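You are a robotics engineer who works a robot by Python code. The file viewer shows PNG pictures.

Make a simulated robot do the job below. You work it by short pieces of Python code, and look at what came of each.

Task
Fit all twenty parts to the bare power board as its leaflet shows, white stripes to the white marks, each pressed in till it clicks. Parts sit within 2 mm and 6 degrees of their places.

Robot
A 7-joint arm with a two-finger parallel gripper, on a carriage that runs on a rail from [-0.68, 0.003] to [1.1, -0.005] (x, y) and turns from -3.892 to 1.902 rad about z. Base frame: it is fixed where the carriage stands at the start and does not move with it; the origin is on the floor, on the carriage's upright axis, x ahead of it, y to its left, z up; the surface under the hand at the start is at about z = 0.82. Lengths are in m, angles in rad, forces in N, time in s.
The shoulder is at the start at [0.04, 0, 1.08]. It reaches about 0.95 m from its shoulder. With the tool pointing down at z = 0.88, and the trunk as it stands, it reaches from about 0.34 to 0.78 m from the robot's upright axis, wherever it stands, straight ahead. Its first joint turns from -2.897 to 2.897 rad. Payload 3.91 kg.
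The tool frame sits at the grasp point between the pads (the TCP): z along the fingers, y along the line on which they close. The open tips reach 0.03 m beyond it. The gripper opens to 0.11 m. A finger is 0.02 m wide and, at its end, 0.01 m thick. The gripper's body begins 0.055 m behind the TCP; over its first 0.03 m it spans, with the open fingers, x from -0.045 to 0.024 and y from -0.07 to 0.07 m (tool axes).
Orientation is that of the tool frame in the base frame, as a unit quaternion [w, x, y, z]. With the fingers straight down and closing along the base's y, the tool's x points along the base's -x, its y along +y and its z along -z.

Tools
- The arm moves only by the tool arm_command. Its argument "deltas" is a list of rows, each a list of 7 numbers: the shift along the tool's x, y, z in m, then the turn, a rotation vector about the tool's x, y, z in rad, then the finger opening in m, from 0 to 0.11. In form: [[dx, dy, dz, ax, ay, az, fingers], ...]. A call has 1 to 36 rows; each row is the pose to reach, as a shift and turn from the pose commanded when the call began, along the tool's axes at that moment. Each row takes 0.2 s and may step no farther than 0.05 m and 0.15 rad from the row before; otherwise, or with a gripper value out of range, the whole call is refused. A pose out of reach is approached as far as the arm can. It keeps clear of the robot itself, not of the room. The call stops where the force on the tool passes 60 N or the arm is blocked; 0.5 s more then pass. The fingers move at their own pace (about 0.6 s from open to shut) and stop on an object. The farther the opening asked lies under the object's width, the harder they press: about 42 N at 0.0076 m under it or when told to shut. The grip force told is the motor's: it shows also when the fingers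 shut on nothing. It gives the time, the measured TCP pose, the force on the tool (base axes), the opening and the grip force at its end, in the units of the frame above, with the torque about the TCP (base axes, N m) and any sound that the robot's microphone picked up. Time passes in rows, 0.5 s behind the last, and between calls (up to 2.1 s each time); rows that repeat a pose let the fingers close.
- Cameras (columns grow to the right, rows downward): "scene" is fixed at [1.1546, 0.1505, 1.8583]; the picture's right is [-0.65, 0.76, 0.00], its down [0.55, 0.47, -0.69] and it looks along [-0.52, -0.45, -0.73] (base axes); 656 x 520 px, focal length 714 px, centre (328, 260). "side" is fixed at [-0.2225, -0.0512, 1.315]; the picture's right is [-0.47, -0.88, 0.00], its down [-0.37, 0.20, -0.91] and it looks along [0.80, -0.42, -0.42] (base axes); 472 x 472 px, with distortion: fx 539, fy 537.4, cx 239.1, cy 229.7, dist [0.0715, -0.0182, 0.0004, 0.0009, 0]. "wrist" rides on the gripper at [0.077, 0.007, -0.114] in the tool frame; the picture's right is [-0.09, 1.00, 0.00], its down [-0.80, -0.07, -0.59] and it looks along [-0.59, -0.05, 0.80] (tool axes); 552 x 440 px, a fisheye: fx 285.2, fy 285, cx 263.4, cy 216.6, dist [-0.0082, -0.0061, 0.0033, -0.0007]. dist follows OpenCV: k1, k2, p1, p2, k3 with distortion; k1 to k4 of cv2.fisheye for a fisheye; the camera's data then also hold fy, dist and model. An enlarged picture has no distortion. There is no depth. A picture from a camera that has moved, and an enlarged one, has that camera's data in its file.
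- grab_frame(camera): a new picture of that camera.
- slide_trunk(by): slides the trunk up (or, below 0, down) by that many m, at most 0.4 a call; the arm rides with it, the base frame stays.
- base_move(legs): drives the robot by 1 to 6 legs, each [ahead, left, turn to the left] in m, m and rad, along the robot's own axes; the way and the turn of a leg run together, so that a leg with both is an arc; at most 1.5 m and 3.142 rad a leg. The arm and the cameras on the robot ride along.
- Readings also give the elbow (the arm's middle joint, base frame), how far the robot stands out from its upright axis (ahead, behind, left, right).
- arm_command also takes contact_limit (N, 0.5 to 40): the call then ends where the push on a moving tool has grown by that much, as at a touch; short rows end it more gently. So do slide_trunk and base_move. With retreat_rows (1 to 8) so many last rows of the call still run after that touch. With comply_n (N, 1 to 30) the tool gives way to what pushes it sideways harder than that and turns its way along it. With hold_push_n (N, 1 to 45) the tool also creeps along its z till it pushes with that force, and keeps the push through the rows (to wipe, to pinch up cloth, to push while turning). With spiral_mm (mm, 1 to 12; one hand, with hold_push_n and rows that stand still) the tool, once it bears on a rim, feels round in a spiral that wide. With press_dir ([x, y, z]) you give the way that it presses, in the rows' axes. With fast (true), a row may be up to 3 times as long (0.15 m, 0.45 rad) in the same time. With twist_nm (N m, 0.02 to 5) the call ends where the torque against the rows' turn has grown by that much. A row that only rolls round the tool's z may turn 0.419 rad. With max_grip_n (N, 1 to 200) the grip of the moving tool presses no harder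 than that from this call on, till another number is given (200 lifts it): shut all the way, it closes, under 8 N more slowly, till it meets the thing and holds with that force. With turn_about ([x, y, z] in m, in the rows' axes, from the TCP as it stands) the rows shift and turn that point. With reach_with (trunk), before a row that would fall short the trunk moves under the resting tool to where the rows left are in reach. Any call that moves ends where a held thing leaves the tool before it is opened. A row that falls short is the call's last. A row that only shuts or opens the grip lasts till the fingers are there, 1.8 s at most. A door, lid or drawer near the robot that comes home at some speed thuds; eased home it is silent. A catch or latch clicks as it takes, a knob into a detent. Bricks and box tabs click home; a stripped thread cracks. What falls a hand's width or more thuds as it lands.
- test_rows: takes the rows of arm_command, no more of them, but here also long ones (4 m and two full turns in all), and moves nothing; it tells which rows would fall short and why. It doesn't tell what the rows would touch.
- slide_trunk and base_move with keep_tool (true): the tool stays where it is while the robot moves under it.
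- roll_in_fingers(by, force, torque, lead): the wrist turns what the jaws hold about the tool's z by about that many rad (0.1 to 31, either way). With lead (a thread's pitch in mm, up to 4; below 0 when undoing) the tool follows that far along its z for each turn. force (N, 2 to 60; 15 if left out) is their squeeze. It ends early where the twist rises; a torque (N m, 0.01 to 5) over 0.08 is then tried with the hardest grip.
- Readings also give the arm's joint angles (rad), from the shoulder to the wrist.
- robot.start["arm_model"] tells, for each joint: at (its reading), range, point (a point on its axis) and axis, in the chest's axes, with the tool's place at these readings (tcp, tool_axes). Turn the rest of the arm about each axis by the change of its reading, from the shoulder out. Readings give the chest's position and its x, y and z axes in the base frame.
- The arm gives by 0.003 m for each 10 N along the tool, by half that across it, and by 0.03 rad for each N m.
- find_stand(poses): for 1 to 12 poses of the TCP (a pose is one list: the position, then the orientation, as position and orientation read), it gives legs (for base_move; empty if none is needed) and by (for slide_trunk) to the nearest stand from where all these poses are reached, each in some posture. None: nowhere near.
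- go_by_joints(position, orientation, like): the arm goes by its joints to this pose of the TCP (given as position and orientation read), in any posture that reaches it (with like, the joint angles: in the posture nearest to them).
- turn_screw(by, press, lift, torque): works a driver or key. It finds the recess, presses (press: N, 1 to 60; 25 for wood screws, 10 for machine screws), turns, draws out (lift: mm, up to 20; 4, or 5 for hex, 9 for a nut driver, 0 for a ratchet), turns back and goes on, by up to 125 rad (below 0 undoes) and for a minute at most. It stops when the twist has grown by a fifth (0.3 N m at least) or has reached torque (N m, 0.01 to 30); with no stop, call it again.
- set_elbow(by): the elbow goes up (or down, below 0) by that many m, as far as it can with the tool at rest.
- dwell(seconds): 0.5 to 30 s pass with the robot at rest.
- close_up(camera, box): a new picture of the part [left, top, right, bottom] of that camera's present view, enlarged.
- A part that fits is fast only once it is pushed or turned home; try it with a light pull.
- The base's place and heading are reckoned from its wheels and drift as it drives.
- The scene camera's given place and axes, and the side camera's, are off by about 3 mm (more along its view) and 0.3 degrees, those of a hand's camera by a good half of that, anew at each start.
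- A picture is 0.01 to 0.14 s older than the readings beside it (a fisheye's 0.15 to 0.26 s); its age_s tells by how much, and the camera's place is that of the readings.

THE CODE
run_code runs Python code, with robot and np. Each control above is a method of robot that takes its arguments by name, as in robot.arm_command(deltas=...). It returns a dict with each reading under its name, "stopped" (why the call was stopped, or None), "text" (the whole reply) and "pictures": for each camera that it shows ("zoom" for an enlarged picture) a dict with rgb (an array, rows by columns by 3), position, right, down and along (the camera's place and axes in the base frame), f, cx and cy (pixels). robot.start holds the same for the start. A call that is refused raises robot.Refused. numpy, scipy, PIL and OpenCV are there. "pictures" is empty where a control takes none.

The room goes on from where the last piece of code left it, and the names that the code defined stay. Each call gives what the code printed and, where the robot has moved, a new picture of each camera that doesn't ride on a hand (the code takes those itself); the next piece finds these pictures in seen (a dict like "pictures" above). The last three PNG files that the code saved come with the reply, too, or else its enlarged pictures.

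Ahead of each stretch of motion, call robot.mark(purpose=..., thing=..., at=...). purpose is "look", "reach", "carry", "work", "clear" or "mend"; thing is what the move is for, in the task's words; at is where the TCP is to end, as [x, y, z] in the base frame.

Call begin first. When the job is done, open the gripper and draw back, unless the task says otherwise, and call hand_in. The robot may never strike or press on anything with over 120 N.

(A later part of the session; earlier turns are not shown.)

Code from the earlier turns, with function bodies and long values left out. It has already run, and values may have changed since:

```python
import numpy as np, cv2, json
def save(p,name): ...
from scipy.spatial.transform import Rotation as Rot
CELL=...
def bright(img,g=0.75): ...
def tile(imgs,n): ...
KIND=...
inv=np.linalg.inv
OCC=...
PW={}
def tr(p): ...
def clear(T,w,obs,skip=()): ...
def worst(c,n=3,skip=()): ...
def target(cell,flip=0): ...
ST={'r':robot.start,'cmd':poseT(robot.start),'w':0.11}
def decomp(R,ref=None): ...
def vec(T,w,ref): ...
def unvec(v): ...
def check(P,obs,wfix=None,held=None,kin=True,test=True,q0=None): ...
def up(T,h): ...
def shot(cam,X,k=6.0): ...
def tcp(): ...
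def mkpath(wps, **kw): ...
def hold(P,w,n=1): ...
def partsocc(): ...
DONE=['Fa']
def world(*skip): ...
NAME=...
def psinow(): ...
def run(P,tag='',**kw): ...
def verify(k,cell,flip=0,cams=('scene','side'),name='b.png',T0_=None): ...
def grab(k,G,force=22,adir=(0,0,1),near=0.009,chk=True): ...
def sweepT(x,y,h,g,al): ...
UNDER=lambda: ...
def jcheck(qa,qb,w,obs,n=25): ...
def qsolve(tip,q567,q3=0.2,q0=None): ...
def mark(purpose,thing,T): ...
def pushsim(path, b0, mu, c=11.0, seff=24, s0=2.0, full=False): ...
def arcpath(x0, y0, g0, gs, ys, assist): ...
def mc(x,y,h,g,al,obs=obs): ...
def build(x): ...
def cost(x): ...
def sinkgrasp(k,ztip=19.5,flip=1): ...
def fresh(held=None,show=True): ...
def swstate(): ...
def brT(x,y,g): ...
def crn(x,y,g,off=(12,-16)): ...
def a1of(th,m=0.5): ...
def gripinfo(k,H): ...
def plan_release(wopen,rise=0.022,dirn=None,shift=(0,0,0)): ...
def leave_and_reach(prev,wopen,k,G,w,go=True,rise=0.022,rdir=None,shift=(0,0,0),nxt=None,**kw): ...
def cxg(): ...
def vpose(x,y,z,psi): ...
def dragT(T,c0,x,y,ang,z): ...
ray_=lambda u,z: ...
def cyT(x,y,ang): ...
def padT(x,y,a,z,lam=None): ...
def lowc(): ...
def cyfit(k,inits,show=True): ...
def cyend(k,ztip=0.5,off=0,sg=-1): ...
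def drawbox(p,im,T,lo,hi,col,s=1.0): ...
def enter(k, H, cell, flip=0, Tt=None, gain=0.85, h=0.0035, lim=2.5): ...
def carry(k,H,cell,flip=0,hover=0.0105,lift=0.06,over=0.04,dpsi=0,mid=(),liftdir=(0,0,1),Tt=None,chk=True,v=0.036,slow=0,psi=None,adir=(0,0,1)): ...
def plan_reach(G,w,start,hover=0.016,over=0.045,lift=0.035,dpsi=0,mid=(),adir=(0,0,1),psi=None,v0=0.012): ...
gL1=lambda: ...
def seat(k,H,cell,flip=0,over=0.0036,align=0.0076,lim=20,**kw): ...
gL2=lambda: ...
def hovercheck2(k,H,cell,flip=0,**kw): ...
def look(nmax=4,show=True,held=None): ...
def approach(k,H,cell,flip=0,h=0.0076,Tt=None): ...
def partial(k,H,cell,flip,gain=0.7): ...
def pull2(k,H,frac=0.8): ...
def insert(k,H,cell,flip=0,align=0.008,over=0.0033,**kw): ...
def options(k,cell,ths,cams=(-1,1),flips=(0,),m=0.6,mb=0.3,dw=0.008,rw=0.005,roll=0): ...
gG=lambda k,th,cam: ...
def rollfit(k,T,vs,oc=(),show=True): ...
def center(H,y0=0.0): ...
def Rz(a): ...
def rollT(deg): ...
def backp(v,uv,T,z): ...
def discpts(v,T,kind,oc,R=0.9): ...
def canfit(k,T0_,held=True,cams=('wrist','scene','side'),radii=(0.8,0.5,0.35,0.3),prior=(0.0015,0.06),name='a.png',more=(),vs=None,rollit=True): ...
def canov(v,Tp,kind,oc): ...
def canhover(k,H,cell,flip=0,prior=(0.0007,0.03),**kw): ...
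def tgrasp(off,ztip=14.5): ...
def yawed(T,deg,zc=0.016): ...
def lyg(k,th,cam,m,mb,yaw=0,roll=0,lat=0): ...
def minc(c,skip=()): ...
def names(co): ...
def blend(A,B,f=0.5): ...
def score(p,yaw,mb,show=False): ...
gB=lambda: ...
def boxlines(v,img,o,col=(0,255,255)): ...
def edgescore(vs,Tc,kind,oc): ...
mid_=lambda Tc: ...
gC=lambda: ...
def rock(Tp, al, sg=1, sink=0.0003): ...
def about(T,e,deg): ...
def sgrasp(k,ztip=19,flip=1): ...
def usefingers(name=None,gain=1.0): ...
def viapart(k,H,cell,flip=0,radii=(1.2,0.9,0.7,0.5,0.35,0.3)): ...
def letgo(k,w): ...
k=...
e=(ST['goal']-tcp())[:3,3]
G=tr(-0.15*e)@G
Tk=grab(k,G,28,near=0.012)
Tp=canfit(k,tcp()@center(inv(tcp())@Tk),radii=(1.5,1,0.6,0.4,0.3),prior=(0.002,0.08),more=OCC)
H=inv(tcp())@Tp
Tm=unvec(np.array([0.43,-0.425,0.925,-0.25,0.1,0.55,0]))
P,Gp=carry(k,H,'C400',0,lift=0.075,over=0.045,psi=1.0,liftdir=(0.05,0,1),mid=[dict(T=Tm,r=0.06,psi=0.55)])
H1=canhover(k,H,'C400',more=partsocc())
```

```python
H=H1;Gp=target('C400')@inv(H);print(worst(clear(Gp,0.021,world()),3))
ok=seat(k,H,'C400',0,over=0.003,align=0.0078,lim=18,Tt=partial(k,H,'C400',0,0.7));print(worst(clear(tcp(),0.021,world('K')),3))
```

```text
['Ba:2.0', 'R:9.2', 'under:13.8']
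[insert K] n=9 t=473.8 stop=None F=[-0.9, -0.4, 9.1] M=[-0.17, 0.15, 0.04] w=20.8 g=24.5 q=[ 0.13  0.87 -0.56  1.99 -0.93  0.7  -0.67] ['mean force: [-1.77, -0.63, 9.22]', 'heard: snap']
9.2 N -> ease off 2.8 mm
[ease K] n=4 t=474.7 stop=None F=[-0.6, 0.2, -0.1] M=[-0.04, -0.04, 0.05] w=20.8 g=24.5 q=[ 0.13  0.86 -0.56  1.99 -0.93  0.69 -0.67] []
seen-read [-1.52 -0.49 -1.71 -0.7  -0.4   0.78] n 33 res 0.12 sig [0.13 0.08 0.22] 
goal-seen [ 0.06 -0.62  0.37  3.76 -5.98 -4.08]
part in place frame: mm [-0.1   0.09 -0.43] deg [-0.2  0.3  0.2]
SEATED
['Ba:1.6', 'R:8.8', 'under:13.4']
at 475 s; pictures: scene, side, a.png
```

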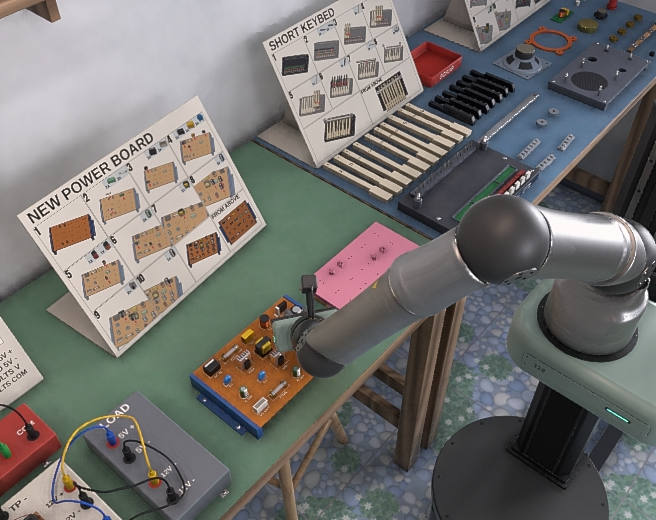

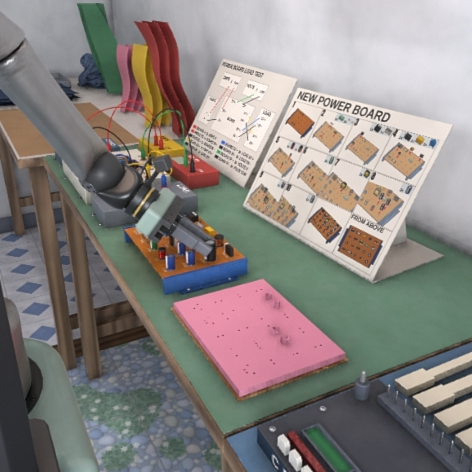

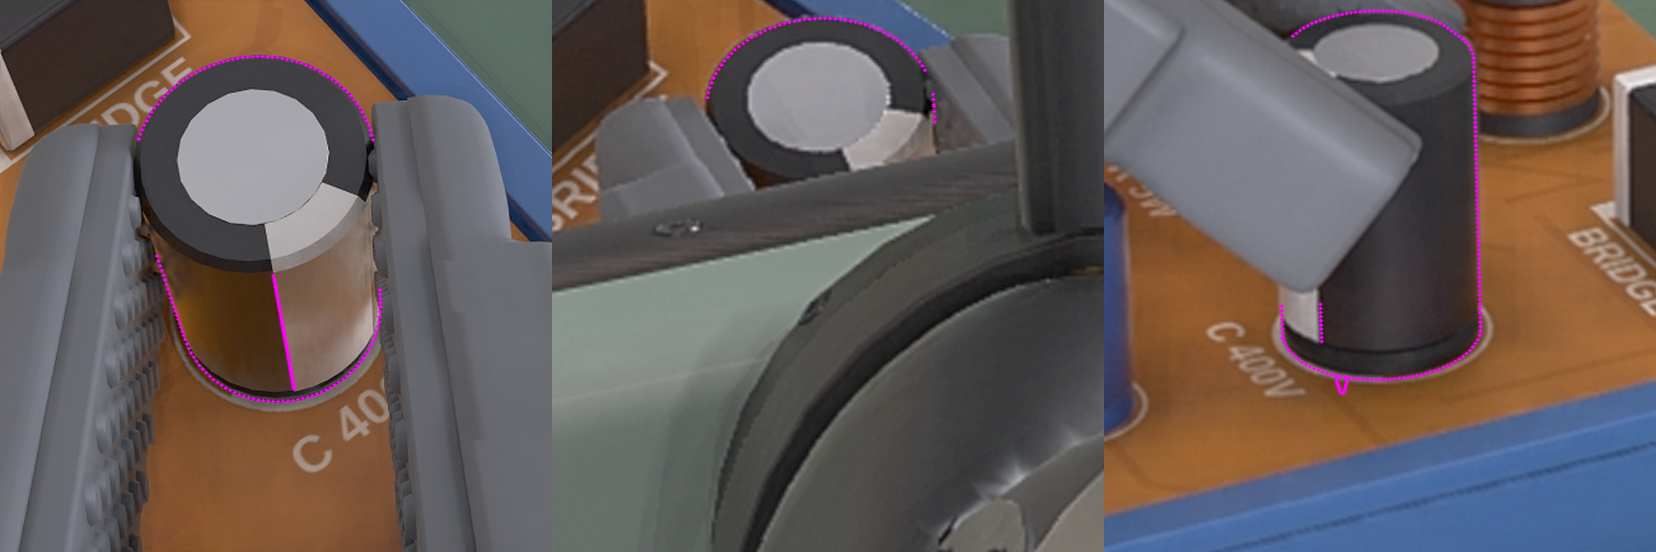

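```python
cmd=ST['goal'];s=vec(cmd,0.027,psinow());Tend=vpose(0.40,-0.39,0.955,0.3)
P=mkpath([dict(T=up(cmd,0.025),w=0.027,r=0.002,v=0.014),dict(T=up(cmd,0.07),w=0.04,r=0.035),dict(T=Tend,psi=0.3,w=0.06)],start=s,v0=0.003,vend=0.002);P=hold(P,0.06,2)
check(P,world());print(P[:,:7].round(3)[::2])
ok=letgo('K',0.027);print(ok)
if ok:
    mark('clear',NAME['K'],Tend);r=run(P,'draw back',base=cmd)
```

```text
17 rows; K:2.4@0 Ba:8.9@0 R:14.2@0 rail:21.5@0 under:22.1@0 board:22.1@0 Bc:23.1@0
  ik err 0.0 margin 0.37 joint/row (np.int64(4), 9) [ 1.24  0.28 -0.07  2.15  0.03  0.72 -1.64]
  test: every row is in reach
[[ 0.571 -0.411  0.884 -0.773  0.547  0.951  0.027]
 [ 0.571 -0.411  0.917 -0.773  0.547  0.951  0.04 ]
 [ 0.546 -0.408  0.948 -0.659  0.466  0.855  0.06 ]
 [ 0.509 -0.403  0.951 -0.495  0.35   0.717  0.06 ]
 [ 0.473 -0.399  0.954 -0.331  0.234  0.579  0.06 ]
 [ 0.437 -0.395  0.957 -0.167  0.118  0.441  0.06 ]
 [ 0.41  -0.391  0.959 -0.047  0.033  0.339  0.06 ]
 [ 0.4   -0.39   0.96   0.     0.     0.3    0.06 ]
 [ 0.4   -0.39   0.96   0.     0.     0.3    0.06 ]]
[open] n=2 t=475.5 stop=None F=[0.0, -0.5, 0.0] M=[0.02, -0.01, 0.0] w=26.3 g=0.0 q=[ 0.13  0.86 -0.56  1.99 -0.93  0.69 -0.67] ['mean force: [0.12, 0.03, 0.14]']
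True
[draw back] n=17 t=479.0 stop=None F=[-0.1, -1.4, -0.2] M=[0.0, 0.02, 0.02] w=59.6 g=0.0 q=[ 1.06  0.28 -0.27  2.16  0.11  0.71 -1.72] ['mean force: [0.07, -0.15, 0.45]']
at 479 s; pictures: scene, side
```

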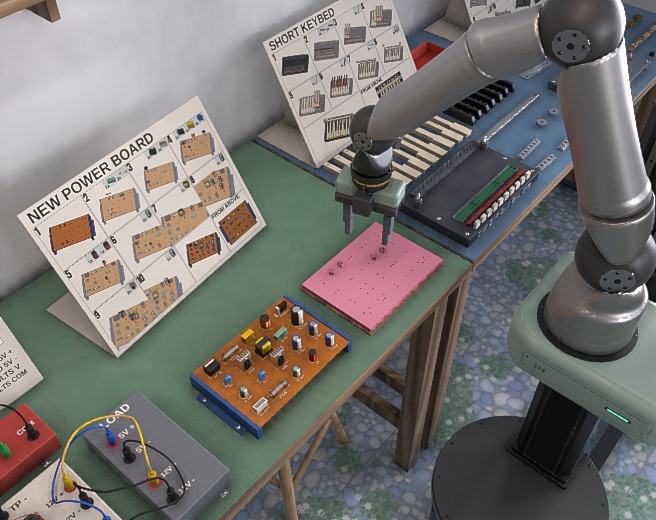

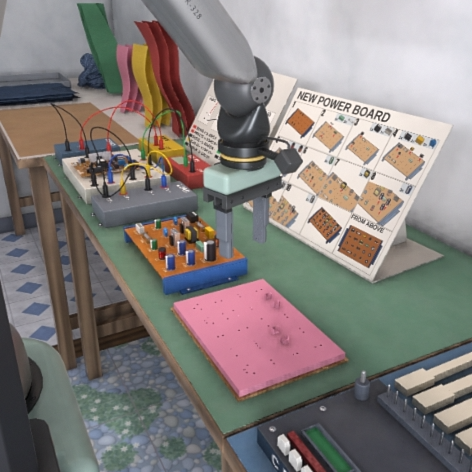

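```python
look();print(len(DONE),DONE)
for kk,T in PW.items():
    best=min(((np.linalg.norm((inv(target(c,f))@T)[:3,3])+np.linalg.norm(Rot.from_matrix((inv(target(c,f))@T)[:3,:3]).as_rotvec()),c,f) for c in CELL for f in(0,1)))
    print(kk,best[1],best[2],end=' ');verify(kk,best[1],best[2],cams=('scene','side','wrist'),name=None)
a=robot.close_up(camera='scene',box=[185,285,360,424])['pictures']['zoom']['rgb'];b=robot.close_up(camera='side',box=[120,185,245,310])['pictures']['zoom']['rgb']
save(cv2.resize(bright(a),None,fx=2,fy=2,interpolation=cv2.INTER_CUBIC),'a.png')
w_=shot('wrist',(0.655,-0.392,0.86),2.2)['rgb']
save(tile([cv2.resize(bright(x),None,fx=1.7,fy=1.7,interpolation=cv2.INTER_CUBIC) for x in(b,w_)],2),'b.png')
z=robot.close_up(camera='side',box=[335,218,390,273])['pictures']['zoom']['rgb'];z2=robot.close_up(camera='scene',box=[182,196,266,270])['pictures']['zoom']['rgb']
save(tile([cv2.resize(bright(x),None,fx=1.5,fy=1.5,interpolation=cv2.INTER_CUBIC) for x in(z,z2)],2),'c.png')
```

```text
seen-read [-0.5   1.19 -1.15  0.57 -1.21  0.16] n 26 res 0.19 sig [0.2  0.24 0.09] 
goal-seen [ 0.24 -1.51  1.02  0.91  2.67 -4.72]
21 ['Fa', 'Fb', 'R', 'AC', 'DC', 'AC', 'BR', 'CX', 'CYb', 'CYa', 'L1', 'L2', 'Gb', 'Ga', 'T1', 'Ba', 'Bb', 'Bc', 'Sa', 'Sb', 'K']
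R R 0 part in place frame: mm [0.21 0.12 0.23] deg [ 1.4 -1.   0.7]
DC DC 0 part in place frame: mm [0.05 0.07 0.3 ] deg [-0.1 -0.2 -0.3]
CX CX 1 part in place frame: mm [-0.56 -0.26  0.13] deg [-1.3  0.6  0.2]
CYa CY2 0 part in place frame: mm [0.46 0.22 0.4 ] deg [2.3 0.1 0.5]
L1 L1 0 part in place frame: mm [-0.17 -0.17 -0.35] deg [-0.2  0.4  1.9]
L2 L2 1 part in place frame: mm [-0.02 -0.04 -0.04] deg [-0.2  0.1 -2.2]
Gb C16b 0 part in place frame: mm [0.21 0.82 0.08] deg [-0.   0.6  0.2]
Ba C25b 0 part in place frame: mm [0.11 0.41 0.03] deg [-0.6 -0.   0.4]
Ga C16a 0 part in place frame: mm [0.16 0.12 0.01] deg [ 0.2 -0.2  0.4]
CYb CY1 0 part in place frame: mm [0.58 0.36 0.11] deg [ 1.4 -0.3  0.2]
Bb C25c 0 part in place frame: mm [0.1  0.72 0.03] deg [-0.2  0.1  0.4]
Bc C25a 0 part in place frame: mm [ 0.26 -0.24  0.19] deg [-0.5 -0.   0.8]
K C400 0 part in place frame: mm [ 0.02  0.19 -0.24] deg [-0.   0.3  0.7]
AC AC 0 part in place frame: mm [0.16 0.02 0.32] deg [-0.1 -0.7  1.1]
T1 T1 0 part in place frame: mm [ 0.12 -0.11  0.37] deg [ 0.1 -1.  -0. ]
Sa S2 0 part in place frame: mm [0.17 0.07 0.32] deg [ 0.9 -0.5  0.1]
Sb S1 0 part in place frame: mm [0.11 0.03 0.3 ] deg [ 0.8 -0.5  0.4]
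Fa F1 0 part in place frame: mm [-0.25  0.03 -0.11] deg [-0.6  0.3  0.2]
Fb F2 0 part in place frame: mm [-0.5   0.12  0.04] deg [ 0.7  1.2 -0.5]
BR BR 0 part in place frame: mm [ 0.18 -0.21  0.06] deg [-1.1  0.5 -0.3]
at 479 s; pictures: a.png, b.png, c.png
```

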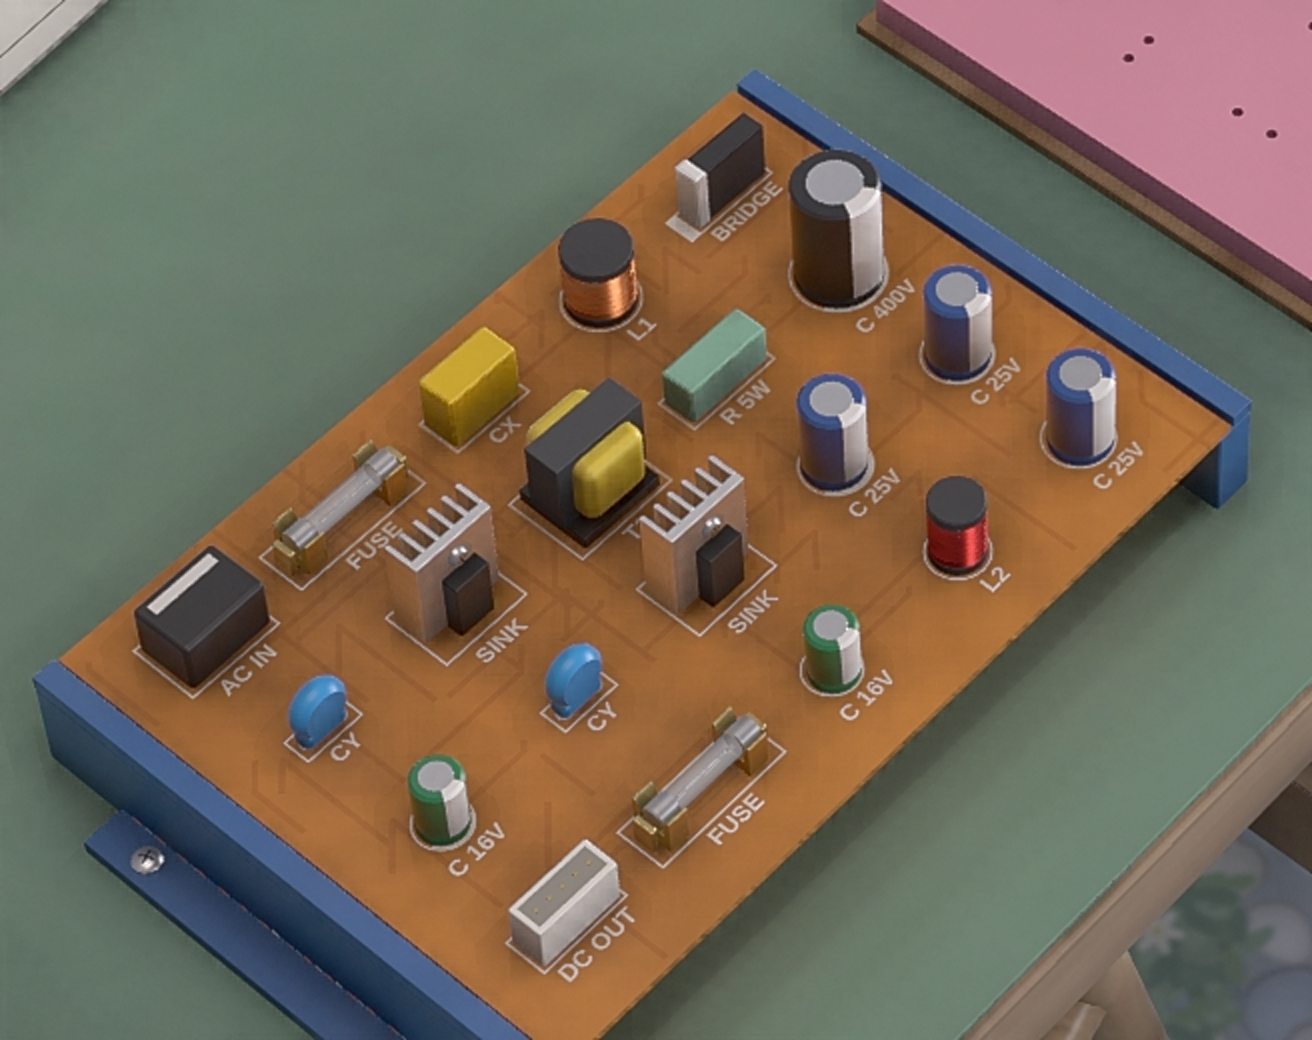

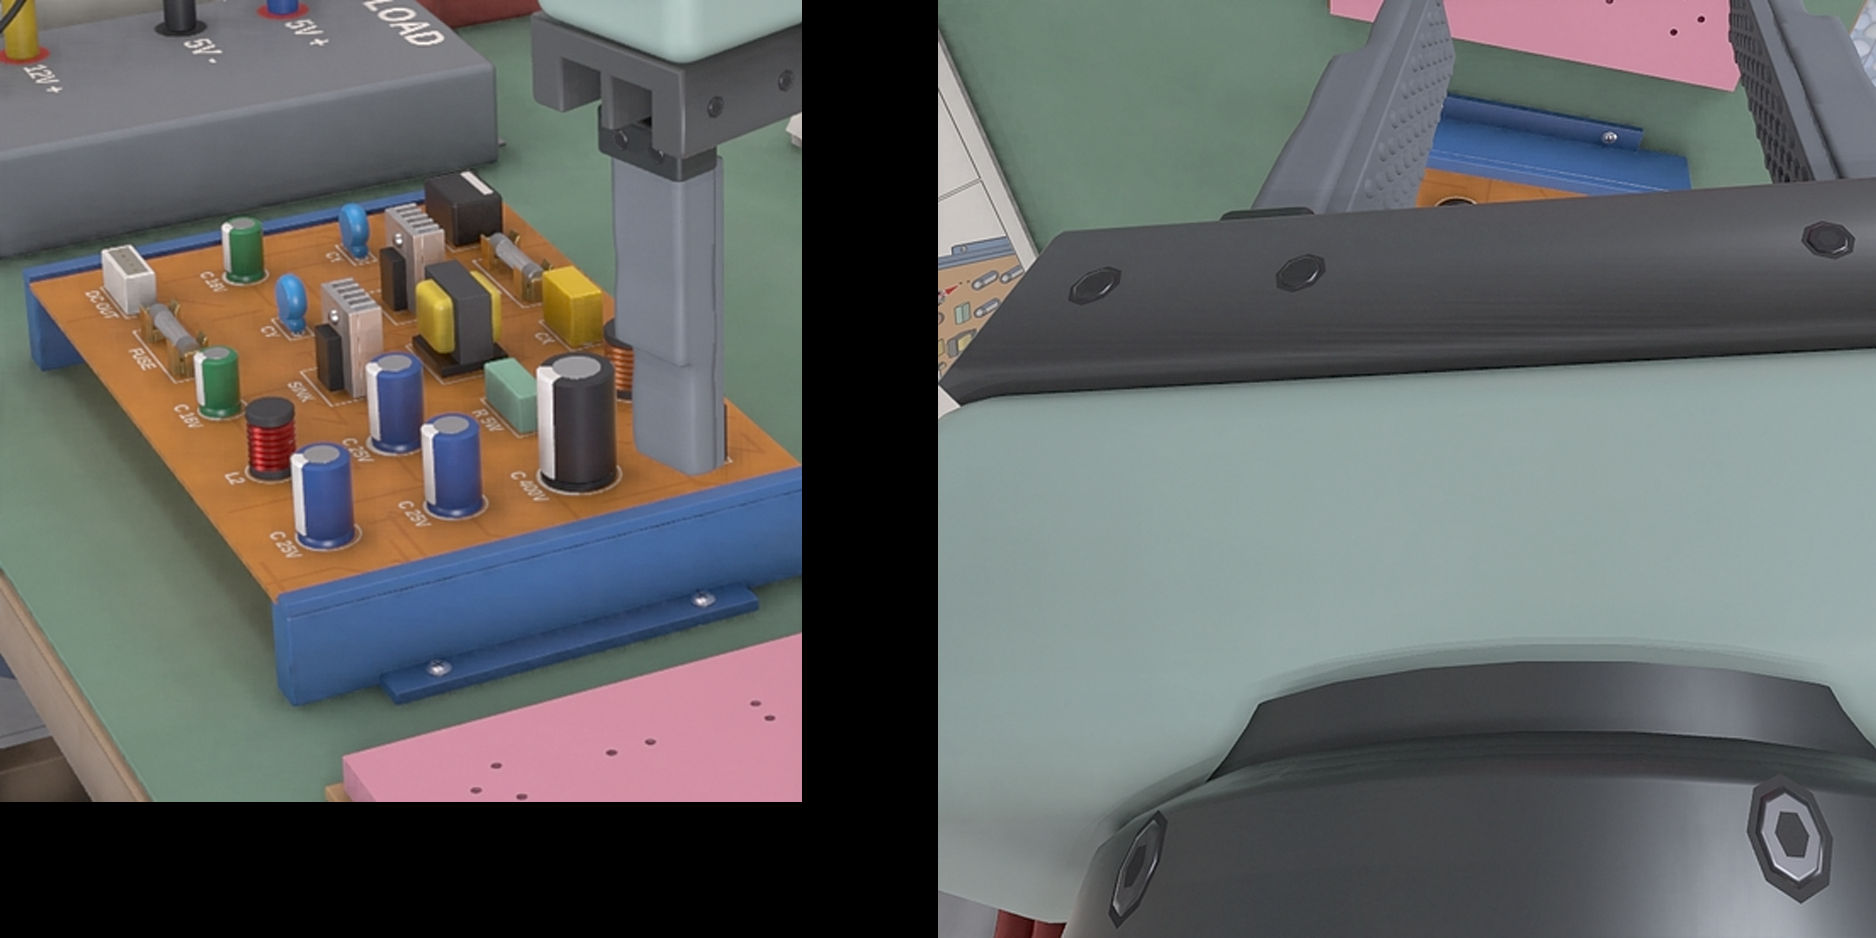

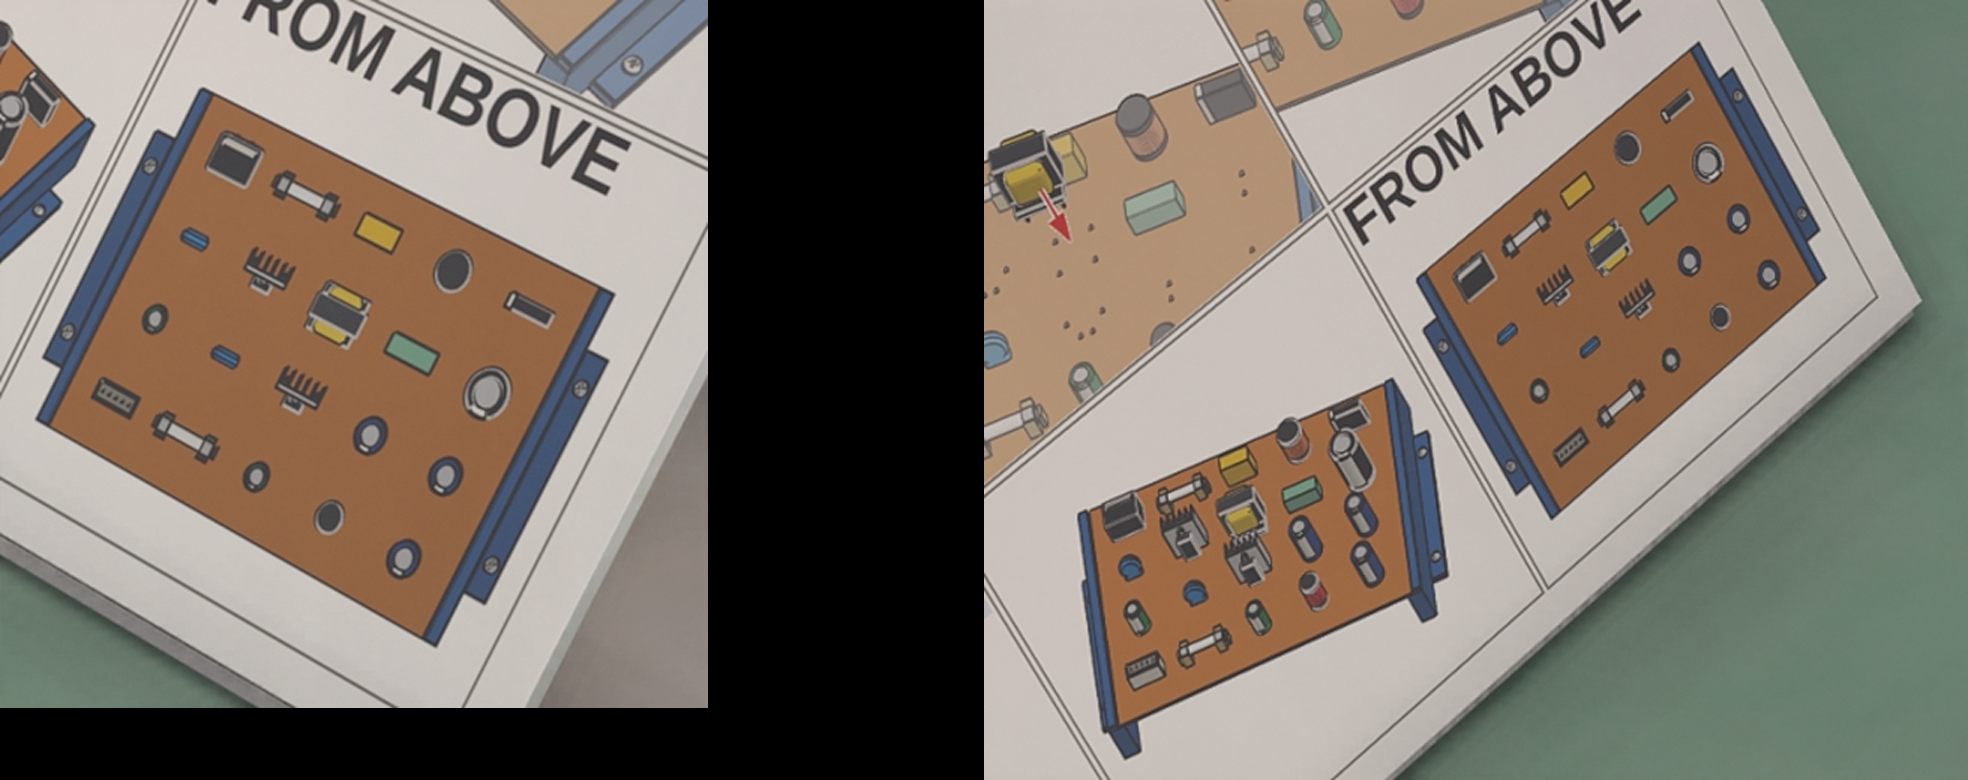

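Request:
hand_in()

```text
Handed in.
```

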